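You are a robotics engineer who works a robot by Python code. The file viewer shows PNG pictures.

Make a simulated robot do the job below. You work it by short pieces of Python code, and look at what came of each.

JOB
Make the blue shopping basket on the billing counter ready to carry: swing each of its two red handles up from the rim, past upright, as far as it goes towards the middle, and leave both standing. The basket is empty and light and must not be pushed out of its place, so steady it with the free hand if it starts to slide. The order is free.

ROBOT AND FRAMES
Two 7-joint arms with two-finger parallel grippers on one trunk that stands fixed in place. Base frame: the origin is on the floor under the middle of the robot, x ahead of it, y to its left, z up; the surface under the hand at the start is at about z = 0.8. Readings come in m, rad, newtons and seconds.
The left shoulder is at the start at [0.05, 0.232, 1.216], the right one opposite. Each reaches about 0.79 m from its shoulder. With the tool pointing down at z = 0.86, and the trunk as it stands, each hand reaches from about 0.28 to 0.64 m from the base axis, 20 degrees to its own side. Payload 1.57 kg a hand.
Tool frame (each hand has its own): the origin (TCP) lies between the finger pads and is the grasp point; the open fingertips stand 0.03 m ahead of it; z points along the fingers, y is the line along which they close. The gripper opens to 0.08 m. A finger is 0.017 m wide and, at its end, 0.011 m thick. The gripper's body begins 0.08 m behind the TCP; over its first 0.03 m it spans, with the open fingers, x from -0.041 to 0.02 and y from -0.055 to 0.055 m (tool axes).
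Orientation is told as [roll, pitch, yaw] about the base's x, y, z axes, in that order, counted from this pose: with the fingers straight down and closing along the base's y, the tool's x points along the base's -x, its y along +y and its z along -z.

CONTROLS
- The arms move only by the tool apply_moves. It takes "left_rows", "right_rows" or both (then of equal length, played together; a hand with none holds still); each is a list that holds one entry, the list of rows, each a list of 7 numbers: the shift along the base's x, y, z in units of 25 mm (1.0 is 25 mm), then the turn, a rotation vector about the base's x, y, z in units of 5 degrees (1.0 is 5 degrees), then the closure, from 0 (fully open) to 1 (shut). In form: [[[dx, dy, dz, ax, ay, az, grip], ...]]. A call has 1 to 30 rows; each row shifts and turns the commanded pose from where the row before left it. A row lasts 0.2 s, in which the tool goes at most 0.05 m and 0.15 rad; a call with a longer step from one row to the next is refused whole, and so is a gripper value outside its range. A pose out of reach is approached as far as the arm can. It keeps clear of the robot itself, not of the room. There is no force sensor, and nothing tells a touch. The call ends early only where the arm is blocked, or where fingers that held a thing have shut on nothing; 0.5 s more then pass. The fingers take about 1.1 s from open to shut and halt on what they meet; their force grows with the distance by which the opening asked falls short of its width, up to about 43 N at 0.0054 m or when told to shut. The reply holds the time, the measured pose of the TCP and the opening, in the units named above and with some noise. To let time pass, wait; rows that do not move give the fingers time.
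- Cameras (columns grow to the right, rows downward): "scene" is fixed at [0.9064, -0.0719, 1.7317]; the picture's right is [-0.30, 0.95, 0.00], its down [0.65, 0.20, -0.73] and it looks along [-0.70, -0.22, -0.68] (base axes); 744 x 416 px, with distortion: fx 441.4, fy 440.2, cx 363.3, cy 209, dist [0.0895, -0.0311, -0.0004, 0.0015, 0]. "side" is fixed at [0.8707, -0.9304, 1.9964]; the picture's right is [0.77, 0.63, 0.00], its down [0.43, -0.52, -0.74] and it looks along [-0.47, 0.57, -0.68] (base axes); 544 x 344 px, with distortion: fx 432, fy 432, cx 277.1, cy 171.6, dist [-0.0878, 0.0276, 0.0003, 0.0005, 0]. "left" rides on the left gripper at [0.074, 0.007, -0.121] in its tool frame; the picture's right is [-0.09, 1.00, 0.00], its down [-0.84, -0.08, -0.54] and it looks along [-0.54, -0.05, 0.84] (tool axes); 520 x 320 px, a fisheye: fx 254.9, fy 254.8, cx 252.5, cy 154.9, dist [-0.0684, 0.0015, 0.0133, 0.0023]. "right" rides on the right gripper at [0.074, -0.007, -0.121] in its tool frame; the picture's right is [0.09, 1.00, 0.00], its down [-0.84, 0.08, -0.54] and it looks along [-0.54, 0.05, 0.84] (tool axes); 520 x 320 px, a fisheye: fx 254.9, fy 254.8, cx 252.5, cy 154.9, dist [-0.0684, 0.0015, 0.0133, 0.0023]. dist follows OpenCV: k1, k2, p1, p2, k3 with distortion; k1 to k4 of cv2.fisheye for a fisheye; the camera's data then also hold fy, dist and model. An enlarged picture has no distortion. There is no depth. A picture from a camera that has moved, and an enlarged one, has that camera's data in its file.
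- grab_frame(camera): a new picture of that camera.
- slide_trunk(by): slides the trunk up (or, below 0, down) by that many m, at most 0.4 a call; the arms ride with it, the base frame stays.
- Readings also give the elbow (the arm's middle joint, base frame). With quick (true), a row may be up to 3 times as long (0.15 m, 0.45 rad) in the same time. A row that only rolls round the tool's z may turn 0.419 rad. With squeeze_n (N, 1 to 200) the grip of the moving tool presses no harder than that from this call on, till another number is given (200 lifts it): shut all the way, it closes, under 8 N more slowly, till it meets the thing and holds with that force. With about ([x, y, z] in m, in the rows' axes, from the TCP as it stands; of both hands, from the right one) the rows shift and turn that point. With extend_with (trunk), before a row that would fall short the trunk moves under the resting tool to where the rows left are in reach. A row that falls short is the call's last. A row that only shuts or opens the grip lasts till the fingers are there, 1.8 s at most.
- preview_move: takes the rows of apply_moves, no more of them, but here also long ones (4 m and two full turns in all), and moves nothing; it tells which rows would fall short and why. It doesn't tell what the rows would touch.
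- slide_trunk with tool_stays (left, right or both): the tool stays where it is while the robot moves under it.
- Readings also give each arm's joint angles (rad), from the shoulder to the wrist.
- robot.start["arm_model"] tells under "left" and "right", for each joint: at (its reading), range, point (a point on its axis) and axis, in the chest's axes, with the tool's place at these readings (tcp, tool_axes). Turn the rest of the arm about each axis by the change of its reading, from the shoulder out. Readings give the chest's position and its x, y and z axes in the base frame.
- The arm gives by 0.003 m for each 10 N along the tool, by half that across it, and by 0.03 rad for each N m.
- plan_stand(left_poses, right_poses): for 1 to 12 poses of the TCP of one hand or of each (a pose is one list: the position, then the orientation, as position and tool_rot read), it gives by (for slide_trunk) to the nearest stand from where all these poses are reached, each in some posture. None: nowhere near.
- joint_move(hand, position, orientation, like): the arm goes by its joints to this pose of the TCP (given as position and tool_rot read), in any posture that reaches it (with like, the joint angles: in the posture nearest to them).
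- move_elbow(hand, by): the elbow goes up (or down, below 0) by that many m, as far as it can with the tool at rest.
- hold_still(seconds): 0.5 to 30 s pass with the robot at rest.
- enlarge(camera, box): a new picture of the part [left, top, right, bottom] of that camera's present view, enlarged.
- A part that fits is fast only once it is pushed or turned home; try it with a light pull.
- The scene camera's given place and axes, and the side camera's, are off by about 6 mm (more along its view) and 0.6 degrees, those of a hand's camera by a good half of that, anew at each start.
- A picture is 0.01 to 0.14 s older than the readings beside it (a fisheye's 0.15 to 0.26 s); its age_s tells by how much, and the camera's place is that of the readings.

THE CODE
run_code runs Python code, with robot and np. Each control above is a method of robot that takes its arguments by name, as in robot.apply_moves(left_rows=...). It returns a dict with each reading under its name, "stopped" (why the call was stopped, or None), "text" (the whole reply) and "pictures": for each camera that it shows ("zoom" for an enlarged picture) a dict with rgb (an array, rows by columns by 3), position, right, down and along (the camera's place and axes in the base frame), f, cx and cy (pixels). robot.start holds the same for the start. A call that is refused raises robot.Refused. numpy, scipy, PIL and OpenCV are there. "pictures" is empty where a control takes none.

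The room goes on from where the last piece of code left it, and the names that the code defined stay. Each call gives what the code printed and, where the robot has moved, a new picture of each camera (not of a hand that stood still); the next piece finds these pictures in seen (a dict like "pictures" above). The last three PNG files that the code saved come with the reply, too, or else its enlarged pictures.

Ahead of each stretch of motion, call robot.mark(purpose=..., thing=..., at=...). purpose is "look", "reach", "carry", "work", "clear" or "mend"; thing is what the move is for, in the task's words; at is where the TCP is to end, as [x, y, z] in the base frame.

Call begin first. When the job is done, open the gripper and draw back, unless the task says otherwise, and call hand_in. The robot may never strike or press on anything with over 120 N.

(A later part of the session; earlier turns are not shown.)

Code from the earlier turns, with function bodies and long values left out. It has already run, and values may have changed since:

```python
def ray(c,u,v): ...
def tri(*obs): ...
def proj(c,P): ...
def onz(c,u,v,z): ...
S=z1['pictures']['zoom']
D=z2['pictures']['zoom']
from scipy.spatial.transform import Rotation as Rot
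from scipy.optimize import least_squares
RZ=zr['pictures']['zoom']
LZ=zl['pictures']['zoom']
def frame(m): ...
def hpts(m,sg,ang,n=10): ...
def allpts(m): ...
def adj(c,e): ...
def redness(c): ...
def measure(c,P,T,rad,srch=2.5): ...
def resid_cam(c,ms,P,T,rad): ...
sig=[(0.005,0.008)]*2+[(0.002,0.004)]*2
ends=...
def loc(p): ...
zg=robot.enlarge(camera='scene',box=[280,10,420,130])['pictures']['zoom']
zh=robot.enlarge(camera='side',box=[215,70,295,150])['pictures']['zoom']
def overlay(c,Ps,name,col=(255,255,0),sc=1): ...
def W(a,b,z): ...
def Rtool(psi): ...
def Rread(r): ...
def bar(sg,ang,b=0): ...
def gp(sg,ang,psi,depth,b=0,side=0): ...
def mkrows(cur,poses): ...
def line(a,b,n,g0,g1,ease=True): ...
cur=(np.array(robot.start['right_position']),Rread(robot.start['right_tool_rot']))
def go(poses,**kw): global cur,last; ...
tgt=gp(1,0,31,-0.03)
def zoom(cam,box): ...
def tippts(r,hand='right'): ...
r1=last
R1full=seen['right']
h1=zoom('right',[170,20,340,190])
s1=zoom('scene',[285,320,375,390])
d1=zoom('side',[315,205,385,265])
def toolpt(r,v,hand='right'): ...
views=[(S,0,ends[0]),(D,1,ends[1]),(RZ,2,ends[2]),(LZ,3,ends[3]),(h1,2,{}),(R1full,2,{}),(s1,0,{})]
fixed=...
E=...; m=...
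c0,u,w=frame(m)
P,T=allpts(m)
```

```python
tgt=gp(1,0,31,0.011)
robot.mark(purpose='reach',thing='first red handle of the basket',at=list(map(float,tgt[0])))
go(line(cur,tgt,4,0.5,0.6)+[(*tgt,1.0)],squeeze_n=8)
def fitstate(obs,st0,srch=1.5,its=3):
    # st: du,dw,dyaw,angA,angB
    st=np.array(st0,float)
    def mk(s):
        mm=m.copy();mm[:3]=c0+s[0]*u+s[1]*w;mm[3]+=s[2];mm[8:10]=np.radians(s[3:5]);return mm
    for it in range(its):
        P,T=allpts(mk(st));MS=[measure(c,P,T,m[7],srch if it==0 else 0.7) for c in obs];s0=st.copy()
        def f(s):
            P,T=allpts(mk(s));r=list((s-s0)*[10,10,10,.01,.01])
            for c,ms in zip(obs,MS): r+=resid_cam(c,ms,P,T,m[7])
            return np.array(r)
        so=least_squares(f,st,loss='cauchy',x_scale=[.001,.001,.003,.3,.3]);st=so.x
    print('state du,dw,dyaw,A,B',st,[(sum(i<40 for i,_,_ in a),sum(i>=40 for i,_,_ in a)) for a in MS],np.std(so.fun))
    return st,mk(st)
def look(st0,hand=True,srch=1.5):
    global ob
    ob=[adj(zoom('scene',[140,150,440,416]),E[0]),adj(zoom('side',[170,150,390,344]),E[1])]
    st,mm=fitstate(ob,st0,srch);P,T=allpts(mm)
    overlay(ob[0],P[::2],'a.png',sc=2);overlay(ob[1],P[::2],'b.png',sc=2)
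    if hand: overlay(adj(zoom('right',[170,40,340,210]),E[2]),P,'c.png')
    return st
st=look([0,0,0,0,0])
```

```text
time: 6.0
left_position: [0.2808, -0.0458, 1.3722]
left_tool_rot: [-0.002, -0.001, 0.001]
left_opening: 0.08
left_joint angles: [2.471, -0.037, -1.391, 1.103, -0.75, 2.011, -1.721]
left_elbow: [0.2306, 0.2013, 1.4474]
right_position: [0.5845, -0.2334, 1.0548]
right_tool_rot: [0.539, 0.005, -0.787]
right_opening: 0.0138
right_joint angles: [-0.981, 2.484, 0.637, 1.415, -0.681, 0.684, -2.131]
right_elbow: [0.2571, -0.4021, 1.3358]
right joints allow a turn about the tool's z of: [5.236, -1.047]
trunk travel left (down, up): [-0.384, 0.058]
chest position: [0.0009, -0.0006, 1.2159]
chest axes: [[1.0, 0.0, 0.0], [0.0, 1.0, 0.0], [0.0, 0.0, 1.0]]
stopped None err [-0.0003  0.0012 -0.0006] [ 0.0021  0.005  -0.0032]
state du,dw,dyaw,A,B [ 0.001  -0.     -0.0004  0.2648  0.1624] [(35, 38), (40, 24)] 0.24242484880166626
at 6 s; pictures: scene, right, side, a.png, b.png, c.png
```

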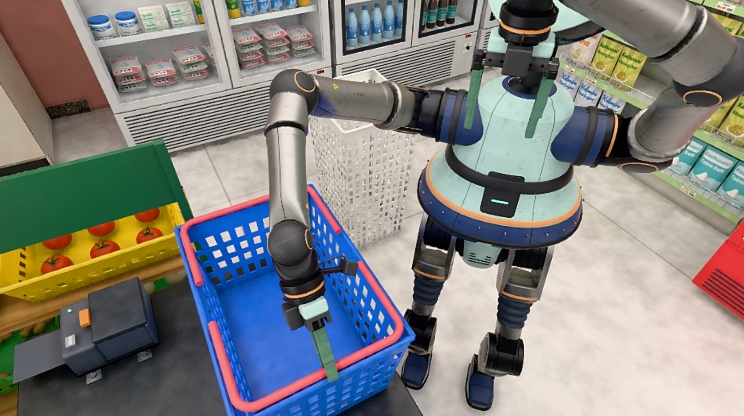

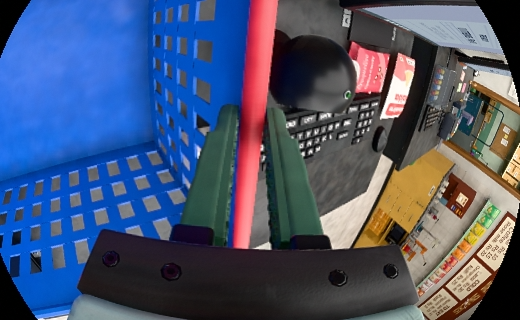

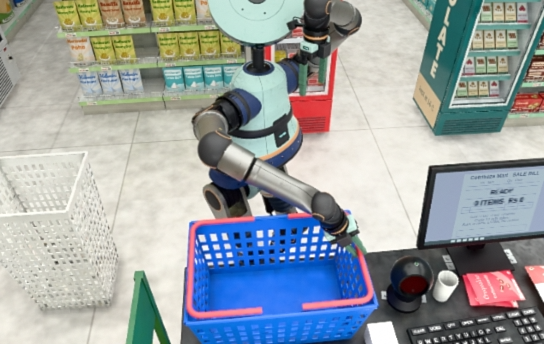

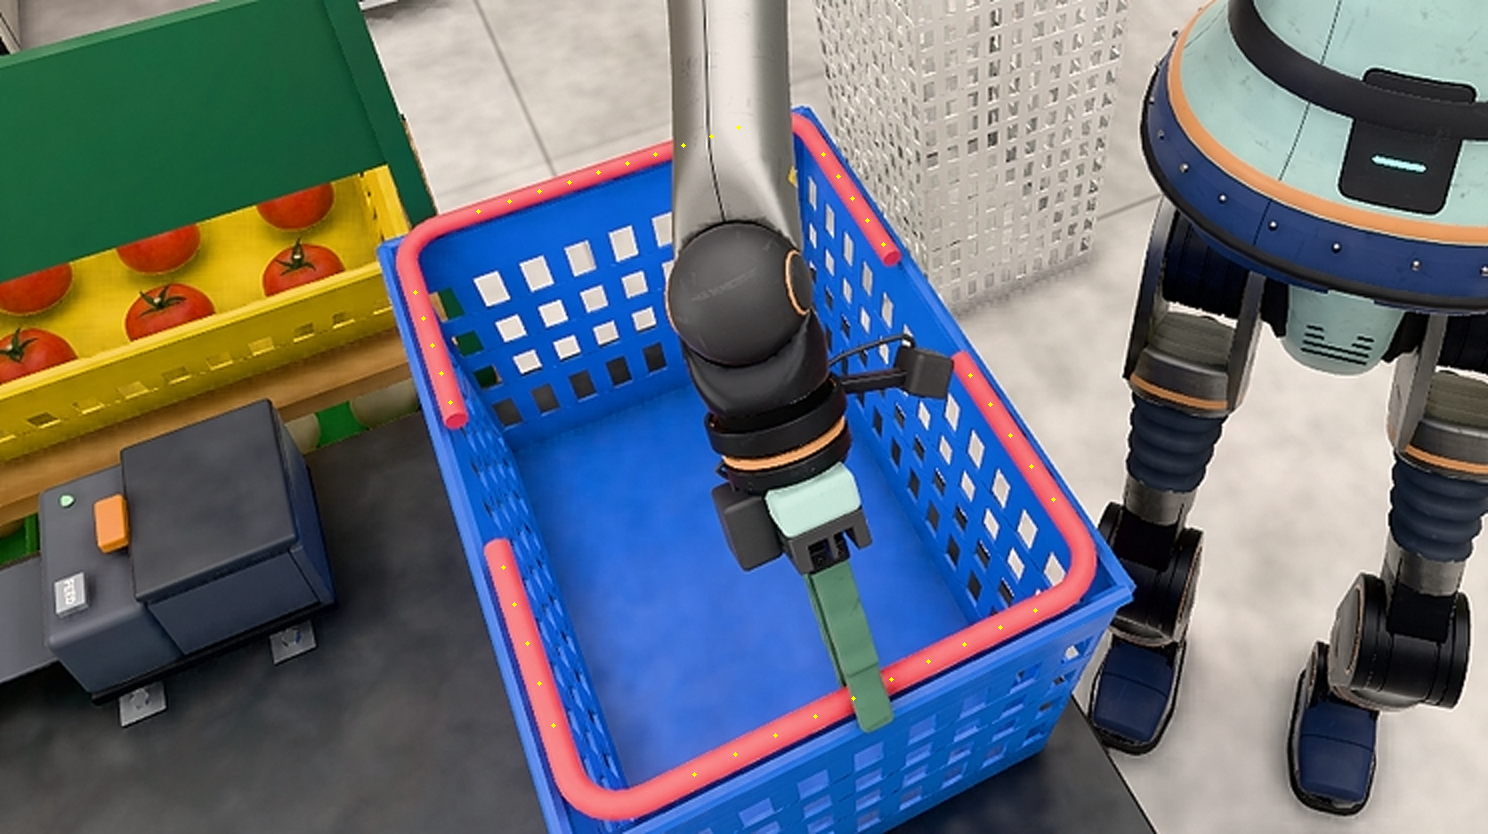

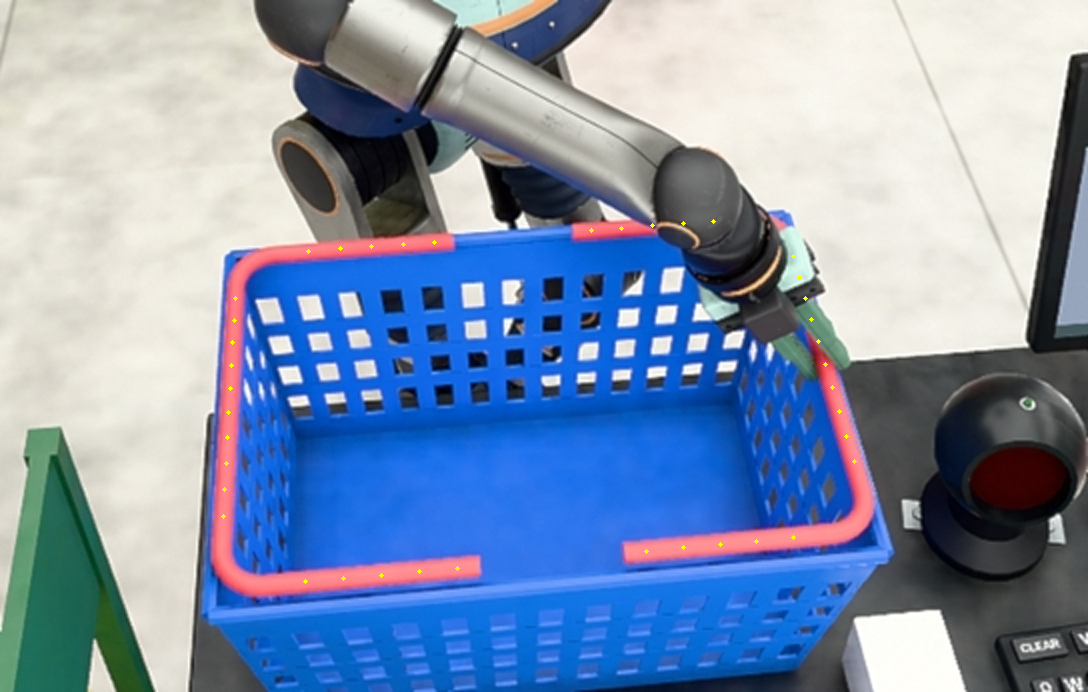

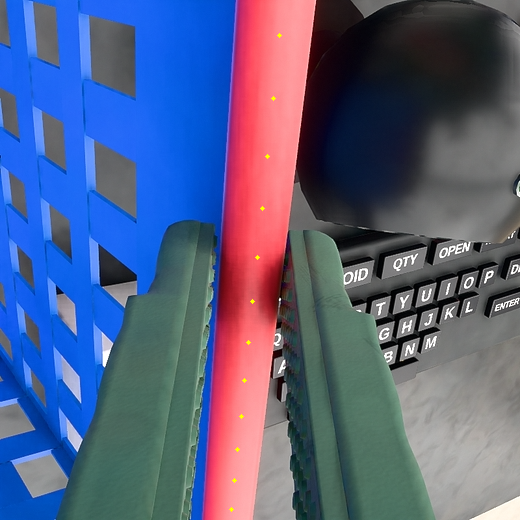

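```python
robot.mark(purpose='work',thing='first red handle of the basket',at=list(map(float,gp(1,45,28,0.011)[0])))
angs=[3,9,16,24,32,39,45]
go([(*gp(1,a,31-3*(a/45)**2,0.011),1.0) for a in angs])
st=look([0,0,0,0,45],srch=3)
```

```text
time: 8.0
left_position: [0.2809, -0.0459, 1.3721]
left_tool_rot: [-0.002, -0.001, 0.001]
left_opening: 0.08
left_joint angles: [2.471, -0.037, -1.391, 1.101, -0.75, 2.011, -1.721]
left_elbow: [0.2306, 0.2012, 1.4466]
right_position: [0.5489, -0.2692, 1.1815]
right_tool_rot: [0.491, 0.001, -0.787]
right_opening: 0.0138
right_joint angles: [-0.695, 2.396, 0.672, 1.41, -0.71, 1.047, -2.077]
right_elbow: [0.2075, -0.4244, 1.3763]
right joints allow a turn about the tool's z of: [5.236, -1.047]
trunk travel left (down, up): [-0.384, 0.058]
chest position: [0.0011, -0.0006, 1.2156]
chest axes: [[1.0, 0.0, -0.0002], [0.0, 1.0, 0.0], [0.0002, 0.0, 1.0]]
stopped None err [0.0001 0.0015 0.0004] [ 0.0023 -0.0009 -0.0032]
state du,dw,dyaw,A,B [ 0.0035 -0.0001 -0.0001  0.1928 46.3628] [(30, 25), (40, 27)] 0.3296777100667479
at 8 s; pictures: scene, right, side, a.png, b.png, c.png
```

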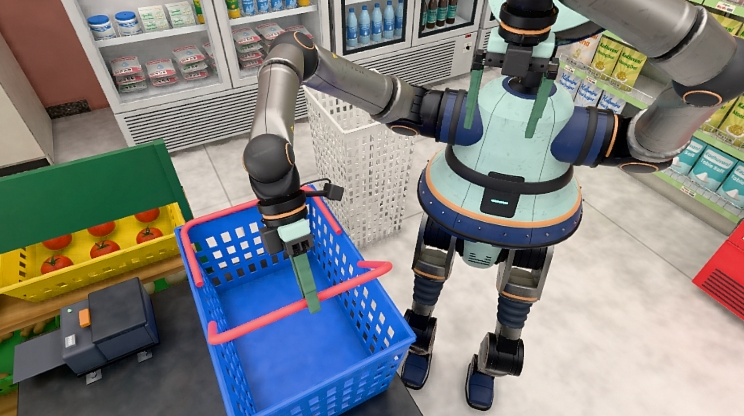

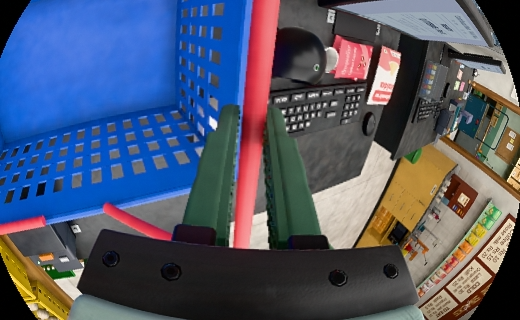

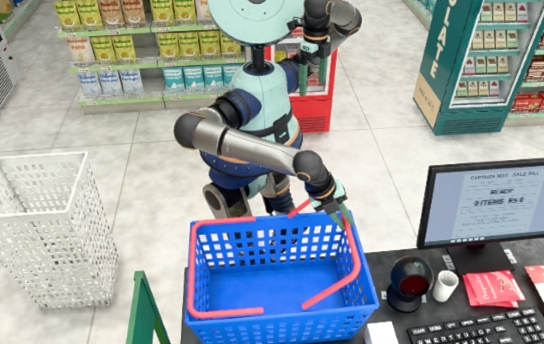

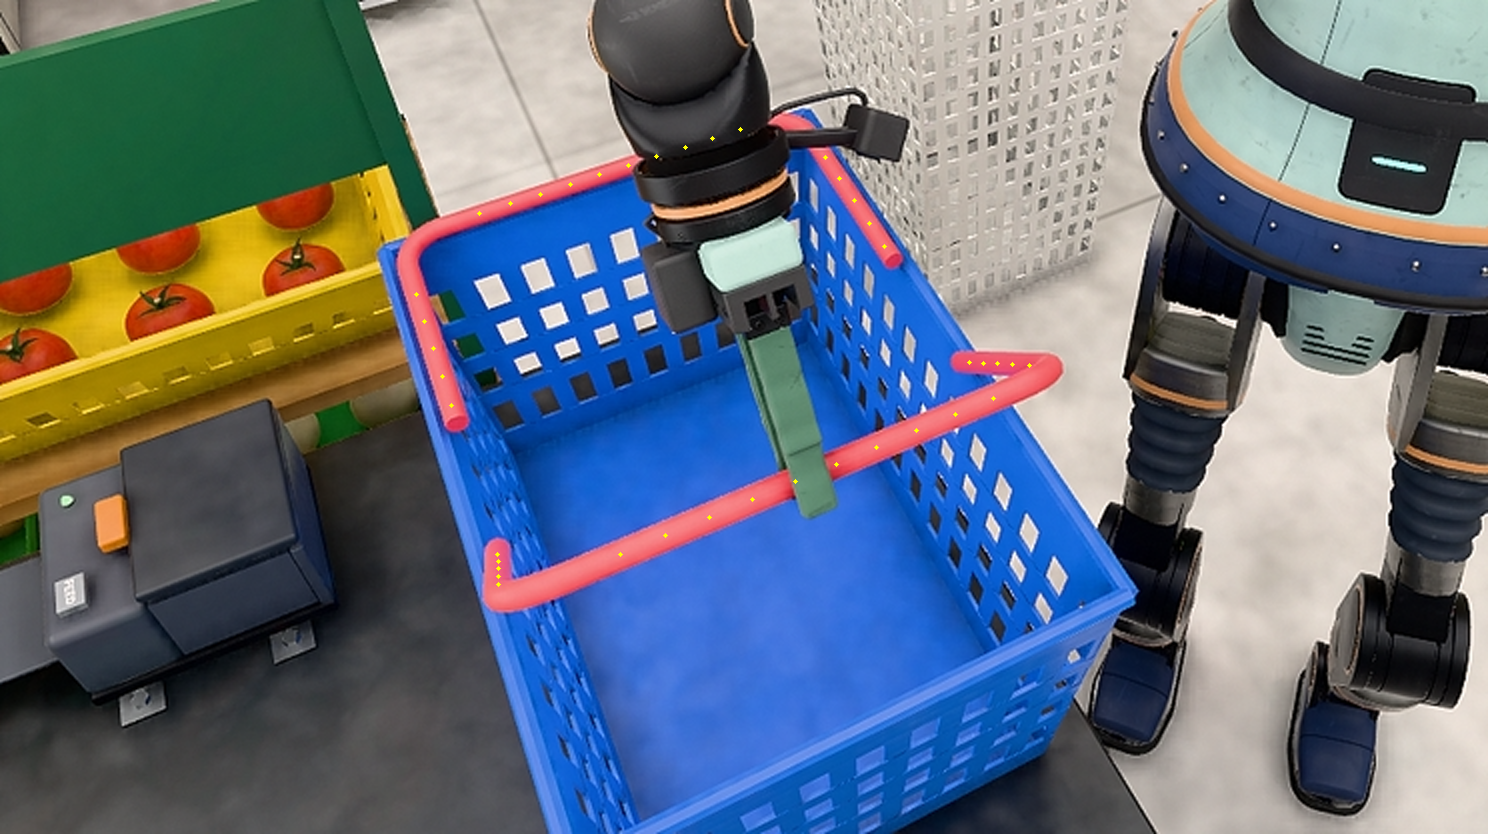

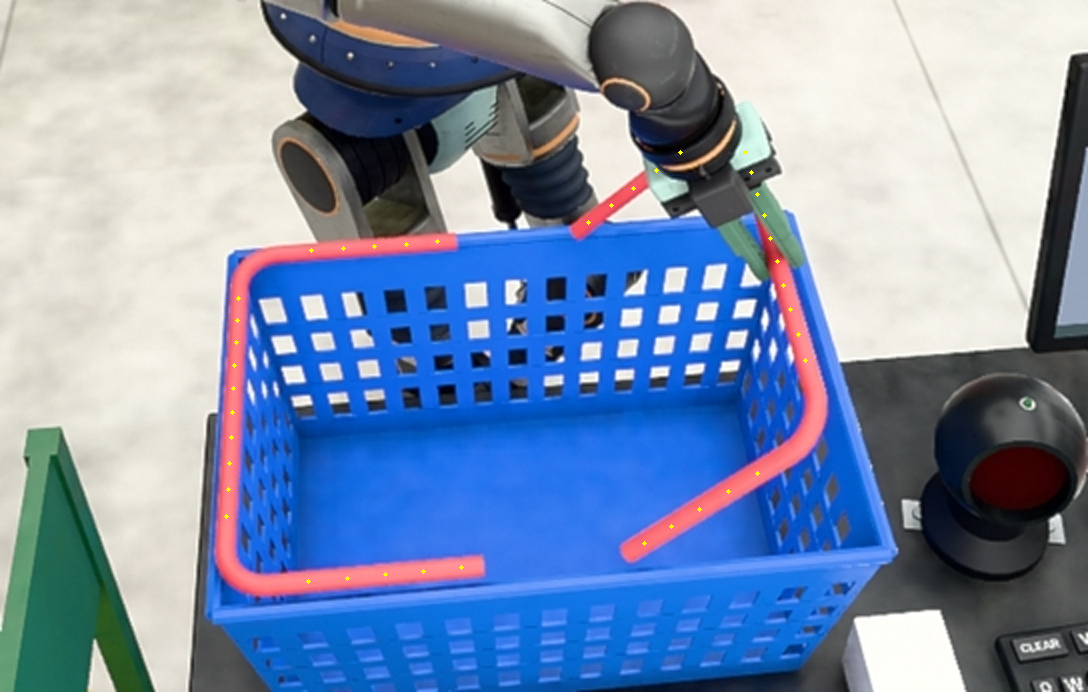

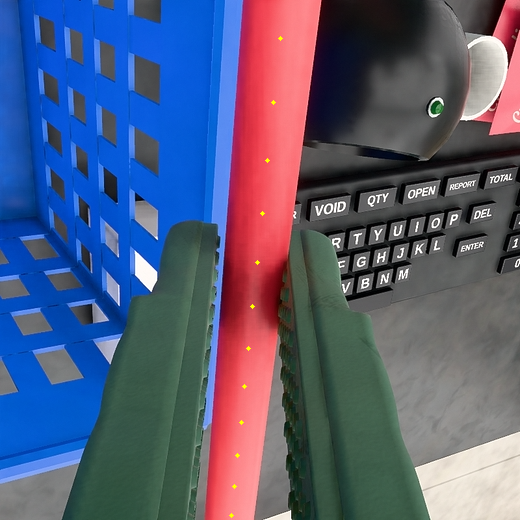

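```python
def fork(sg,a,psi,depth,op,du=0):
    # outer finger against the bar, opening op
    p,R=gp(sg,a,psi,depth,side=-sg*max(op-0.014,0)/2);return p+du*u,R,(1.0 if op<=0.014 else 1-op/0.08)
path=[fork(1,50,27,0.011,0),fork(1,57,25,0.0112,0),fork(1,65,23,0.0115,0),fork(1,73,21,0.012,0),fork(1,80,19,0.013,0.02),fork(1,86,17,0.015,0.024),fork(1,92,16,0.016,0.024),fork(1,96,15,0.016,0.024)]
robot.mark(purpose='work',thing='first red handle of the basket',at=list(map(float,path[-1][0])))
go(path)
st=look([0.003,0,0,0,97],srch=3)
```

```text
time: 10.0
left_position: [0.2809, -0.0457, 1.3721]
left_tool_rot: [-0.002, -0.001, 0.001]
left_opening: 0.08
left_joint angles: [2.471, -0.037, -1.391, 1.101, -0.75, 2.011, -1.721]
left_elbow: [0.2306, 0.2012, 1.4466]
right_position: [0.4476, -0.3701, 1.2268]
right_tool_rot: [0.267, 0.003, -0.786]
right_opening: 0.0248
right_joint angles: [-0.354, 2.225, 0.518, 1.482, -0.827, 1.463, -2.122]
right_elbow: [0.13, -0.4594, 1.3851]
right joints allow a turn about the tool's z of: [5.411, -0.873]
trunk travel left (down, up): [-0.384, 0.058]
chest position: [0.001, -0.0005, 1.2156]
chest axes: [[1.0, 0.0, -0.0001], [0.0, 1.0, -0.0001], [0.0001, 0.0001, 1.0]]
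stopped None err [-0.0001  0.0021 -0.0006] [ 0.0058 -0.0016 -0.0022]
state du,dw,dyaw,A,B [ 0.0039  0.      0.0001  0.246  97.0314] [(25, 35), (40, 27)] 0.5088051219037434
at 10 s; pictures: scene, right, side, a.png, b.png, c.png
```

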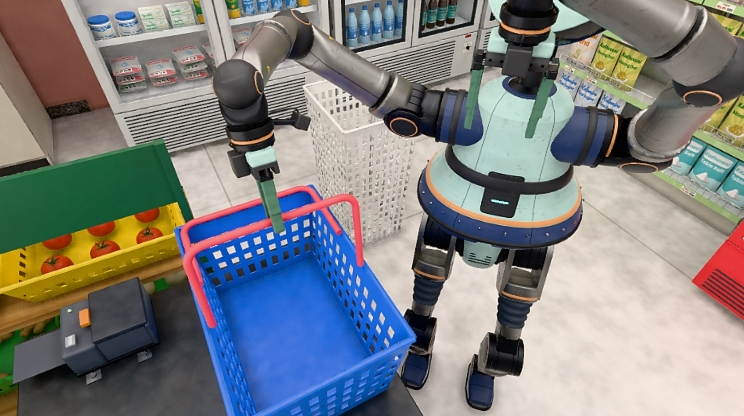

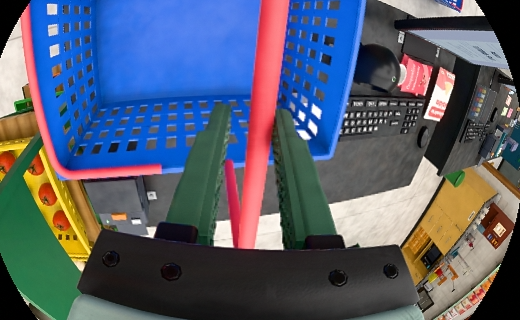

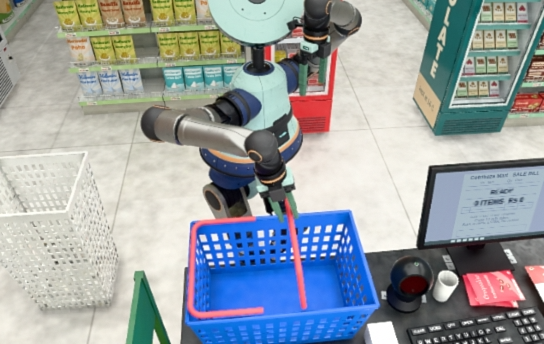

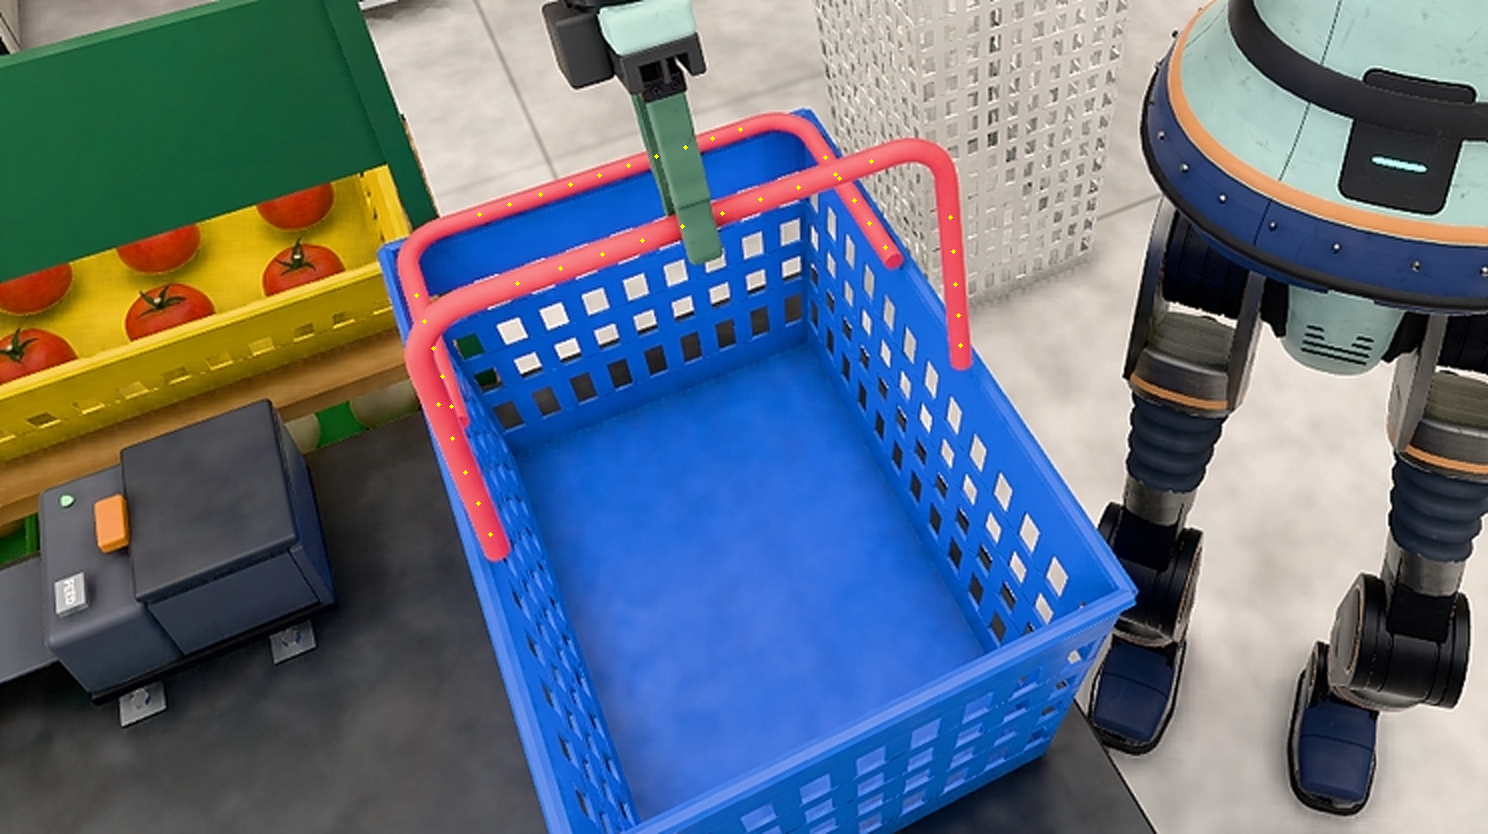

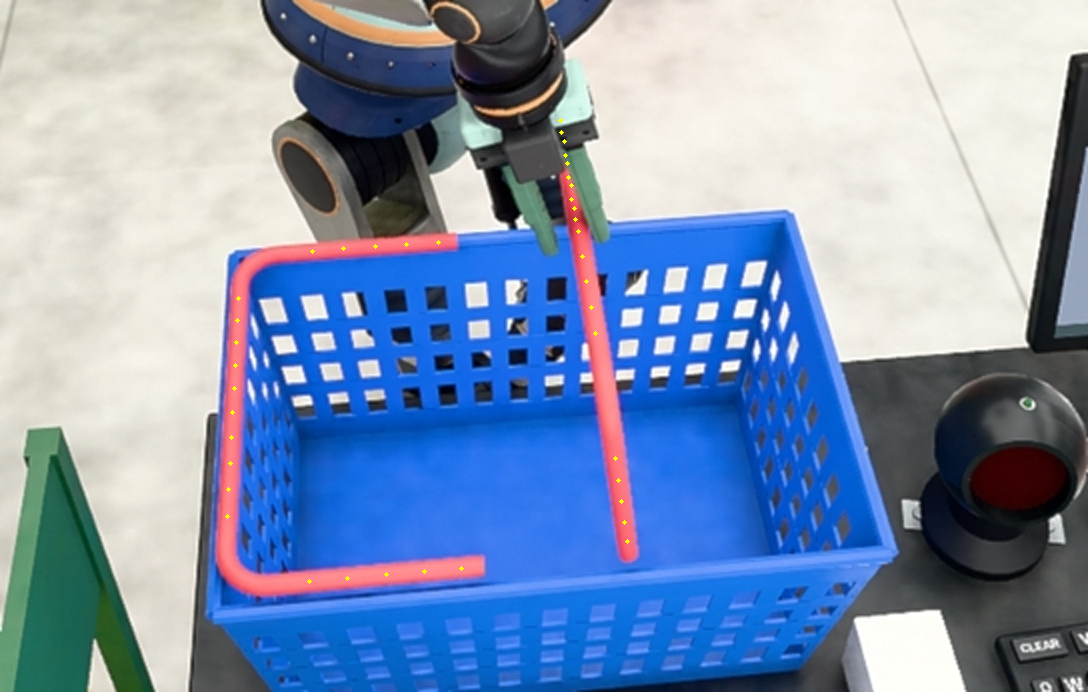

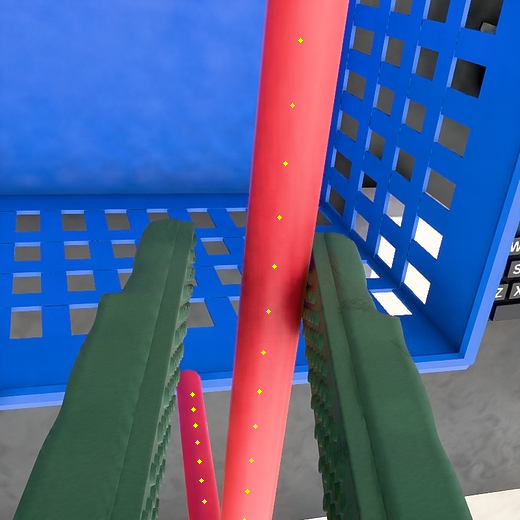

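```python
path=[fork(1,a,15,0.016,0.024) for a in (98,100,102)]
robot.mark(purpose='work',thing='first red handle of the basket',at=list(map(float,path[-1][0])))
go(path)
st=look([0.003,0,0,0,102.5],srch=3,hand=False)
```

```text
time: 10.9
left_position: [0.2806, -0.046, 1.3722]
left_tool_rot: [-0.002, -0.001, 0.001]
left_opening: 0.08
left_joint angles: [2.471, -0.037, -1.391, 1.101, -0.75, 2.011, -1.721]
left_elbow: [0.2306, 0.2012, 1.4466]
right_position: [0.4352, -0.3851, 1.2249]
right_tool_rot: [0.267, 0.003, -0.786]
right_opening: 0.0248
right_joint angles: [-0.302, 2.175, 0.489, 1.511, -0.857, 1.485, -2.131]
right_elbow: [0.1164, -0.4674, 1.3754]
right joints allow a turn about the tool's z of: [5.411, -0.873]
trunk travel left (down, up): [-0.384, 0.058]
chest position: [0.0008, -0.0007, 1.2156]
chest axes: [[1.0, 0.0, 0.0001], [0.0, 1.0, 0.0001], [-0.0001, -0.0001, 1.0]]
stopped None err [0.0004 0.     0.0004] [ 0.0058 -0.0016 -0.0022]
state du,dw,dyaw,A,B [  0.0039  -0.       0.0001   0.2173 104.7656] [(24, 35), (40, 25)] 0.5711492776310841
at 11 s; pictures: scene, right, side, a.png, b.png
```

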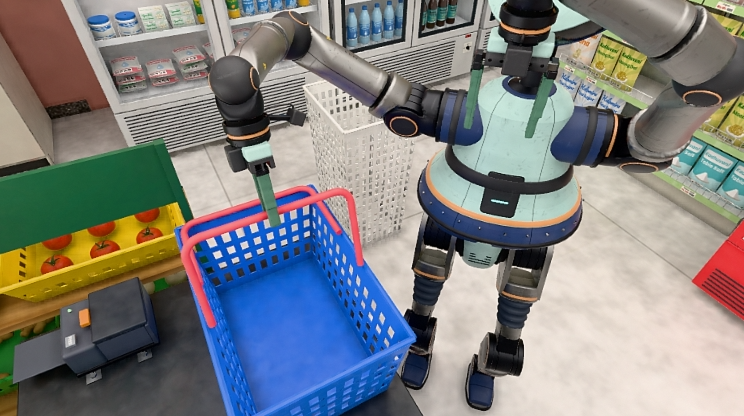

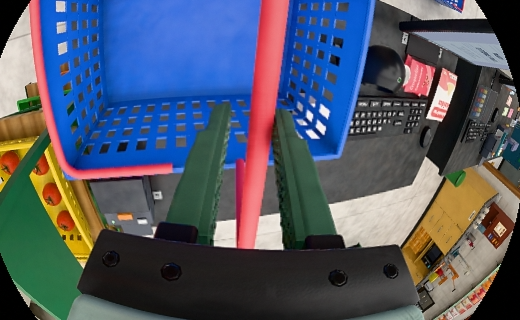

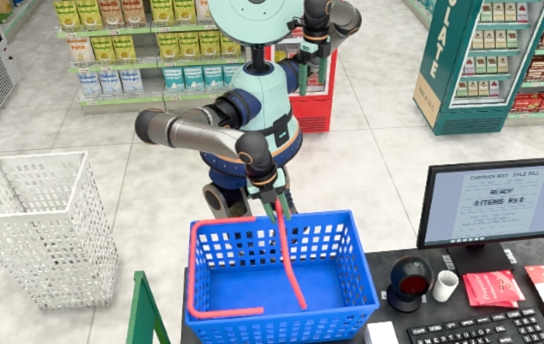

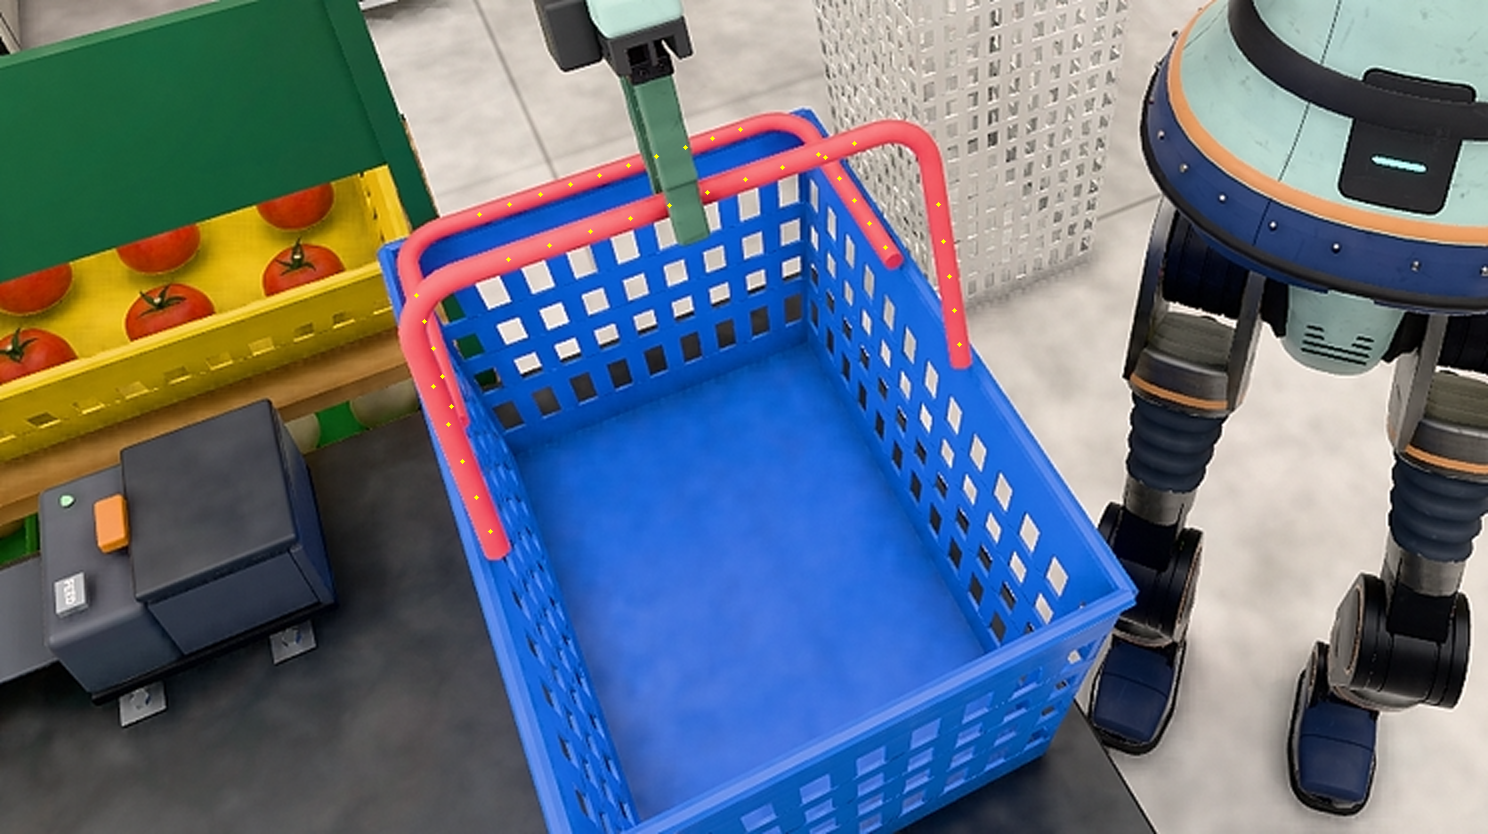

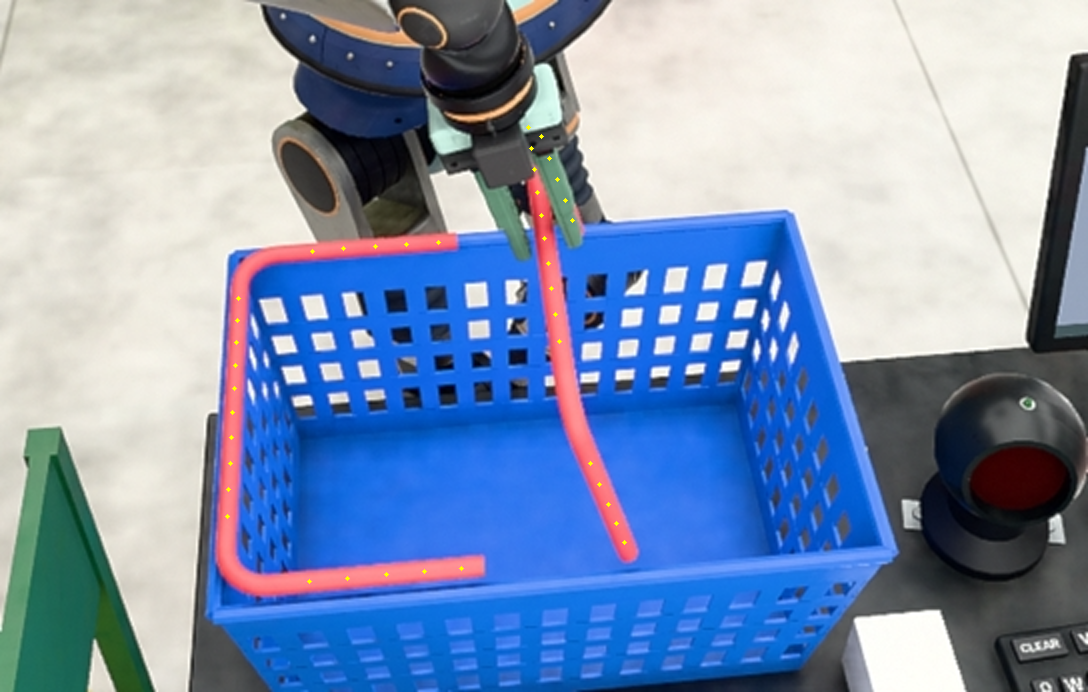

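```python
hz=adj(zoom('right',[170,40,340,210]),E[2])
st_,mm=fitstate(ob,st);P,T=allpts(mm)
overlay(hz,P,'a.png',sc=2)
overlay(adj(zoom('side',[255,180,315,230]),E[1]),np.vstack([P,tippts(last)]),'b.png',sc=2)
print(Rread(last['right_tool_rot']).T@(bar(1,st[4])+st[0]*u-last['right_position']))
```

```text
state du,dw,dyaw,A,B [  0.0039  -0.       0.0001   0.2201 104.7666] [(24, 35), (40, 25)] 0.5708966593388238
[ 0.0002 -0.0003  0.015 ]
at 11 s; pictures: a.png, b.png
```

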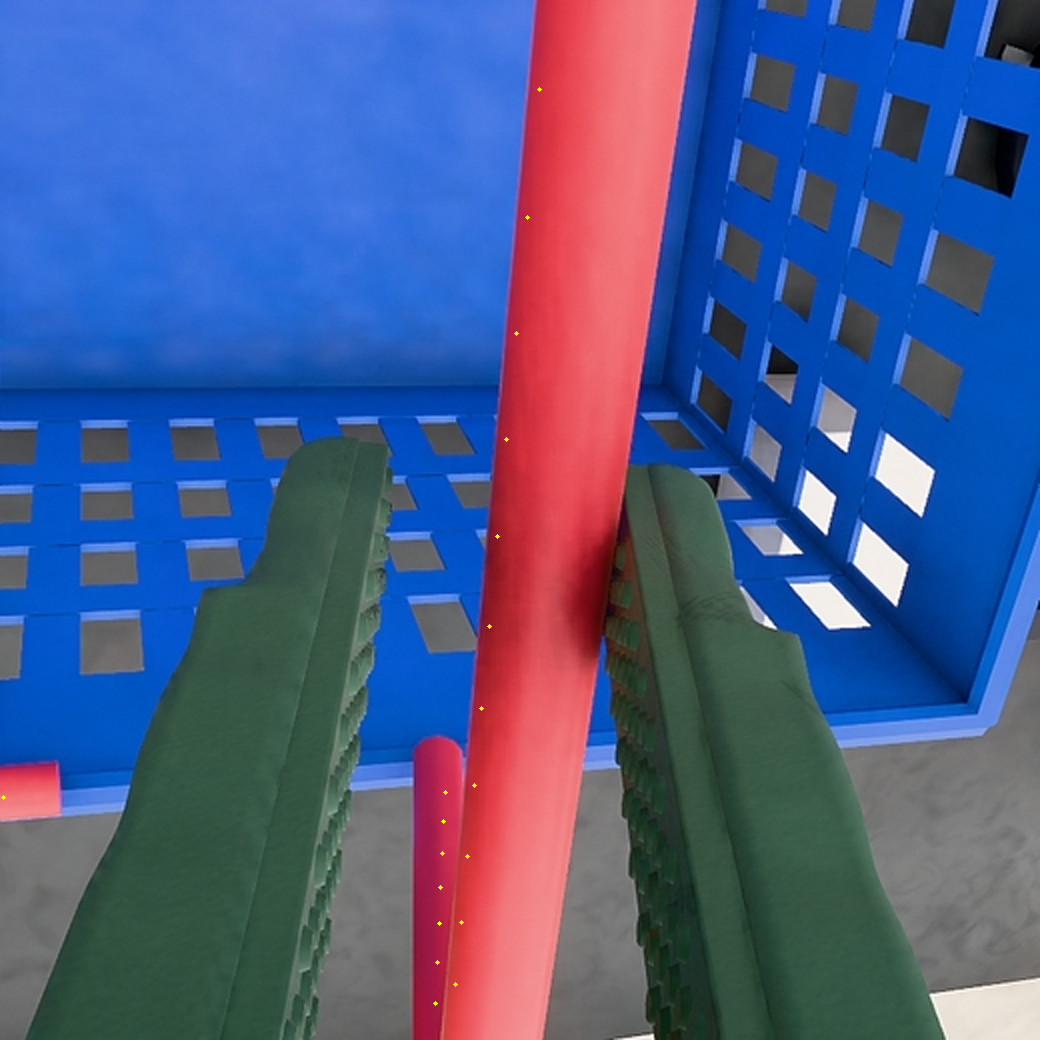

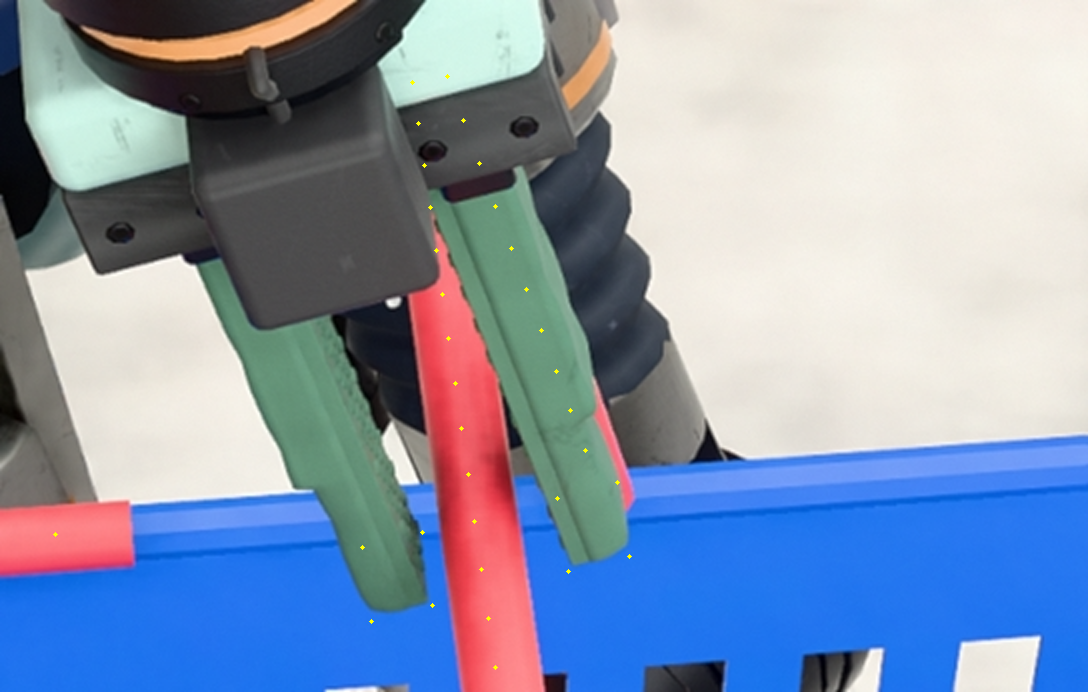

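```python
last=robot.hold_still(seconds=0.6);print(last['time'],last['right_position'])
st=look(st)
print(Rread(last['right_tool_rot']).T@(bar(1,st[4])+st[0]*u-last['right_position']))
```

```text
11.5 [0.4354, -0.3848, 1.225]
state du,dw,dyaw,A,B [  0.0039   0.      -0.0002   0.2255 105.1969] [(24, 35), (40, 25)] 0.5437794164400956
[ 0.0002 -0.002   0.015 ]
at 12 s; pictures: scene, side, a.png, b.png, c.png
```

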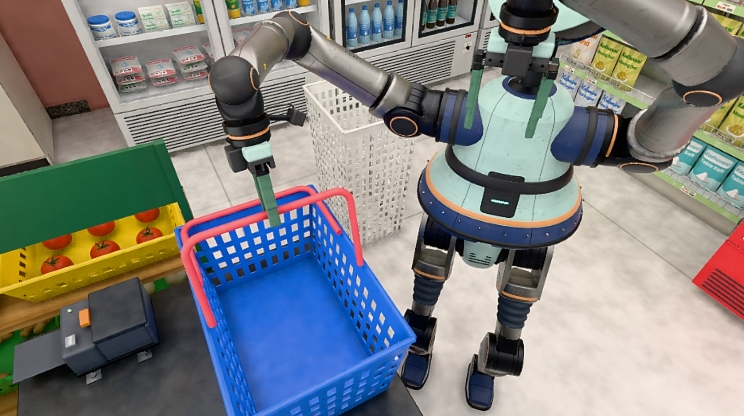

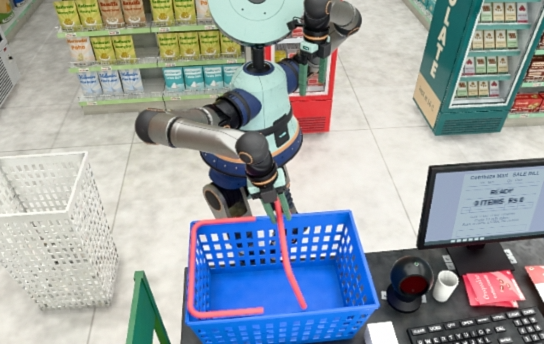

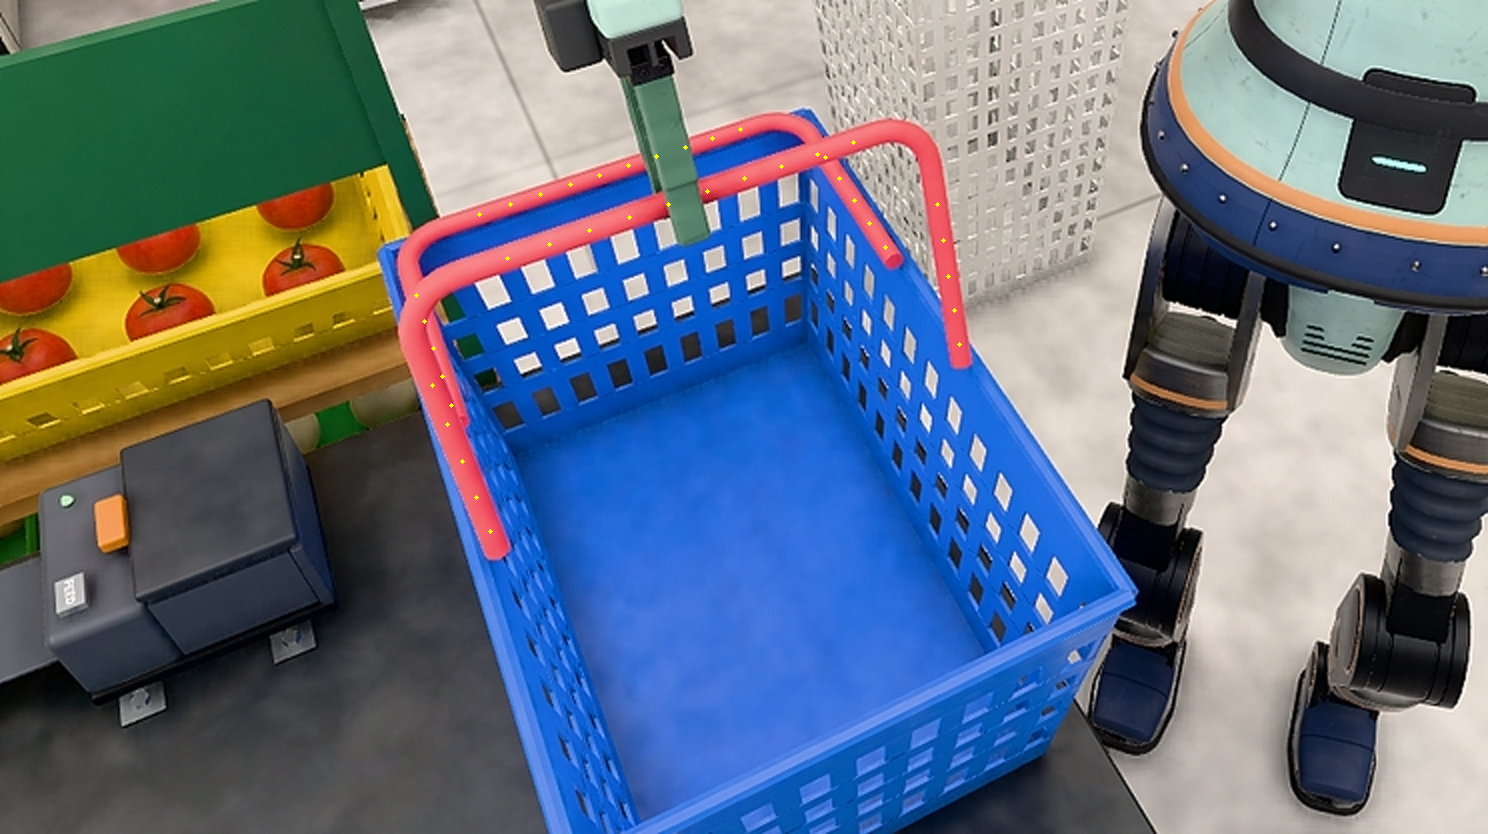

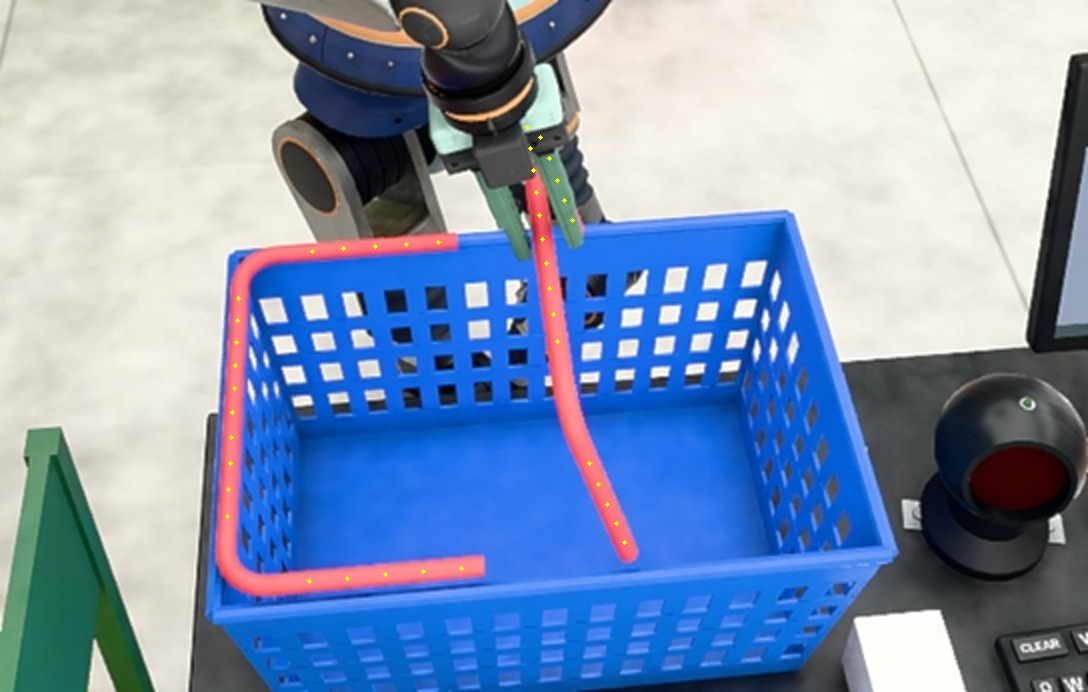

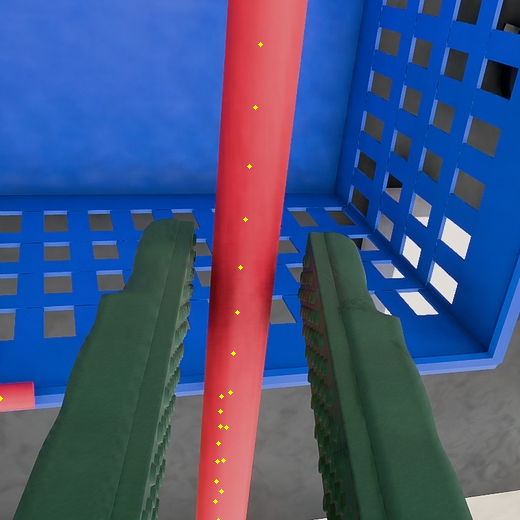

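```python
path=[fork(1,a,15,0.016,0.024) for a in (103.5,104.5,105.2)]
robot.mark(purpose='work',thing='first red handle of the basket',at=list(map(float,path[-1][0])))
go(path)
st=look(st)
print(Rread(last['right_tool_rot']).T@(bar(1,st[4])+st[0]*u-last['right_position']))
```

```text
time: 12.5
left_position: [0.2808, -0.0455, 1.3722]
left_tool_rot: [-0.002, -0.001, 0.001]
left_opening: 0.08
left_joint angles: [2.471, -0.037, -1.391, 1.101, -0.75, 2.011, -1.721]
left_elbow: [0.2306, 0.2012, 1.4466]
right_position: [0.4287, -0.39, 1.2223]
right_tool_rot: [0.268, 0.002, -0.785]
right_opening: 0.0247
right_joint angles: [-0.272, 2.145, 0.473, 1.532, -0.876, 1.492, -2.131]
right_elbow: [0.1115, -0.4764, 1.368]
right joints allow a turn about the tool's z of: [5.411, -0.873]
trunk travel left (down, up): [-0.384, 0.058]
chest position: [0.001, -0.0003, 1.2157]
chest axes: [[1.0, 0.0, -0.0001], [0.0, 1.0, -0.0003], [0.0001, 0.0003, 1.0]]
stopped None err [0.0007 0.0019 0.0001] [ 0.0058 -0.003  -0.0012]
state du,dw,dyaw,A,B [  0.0024  -0.0001  -0.0005   0.2634 105.2129] [(24, 35), (40, 24)] 0.588491129193236
[-0.0009  0.0053  0.0143]
at 13 s; pictures: scene, right, side, a.png, b.png, c.png
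```

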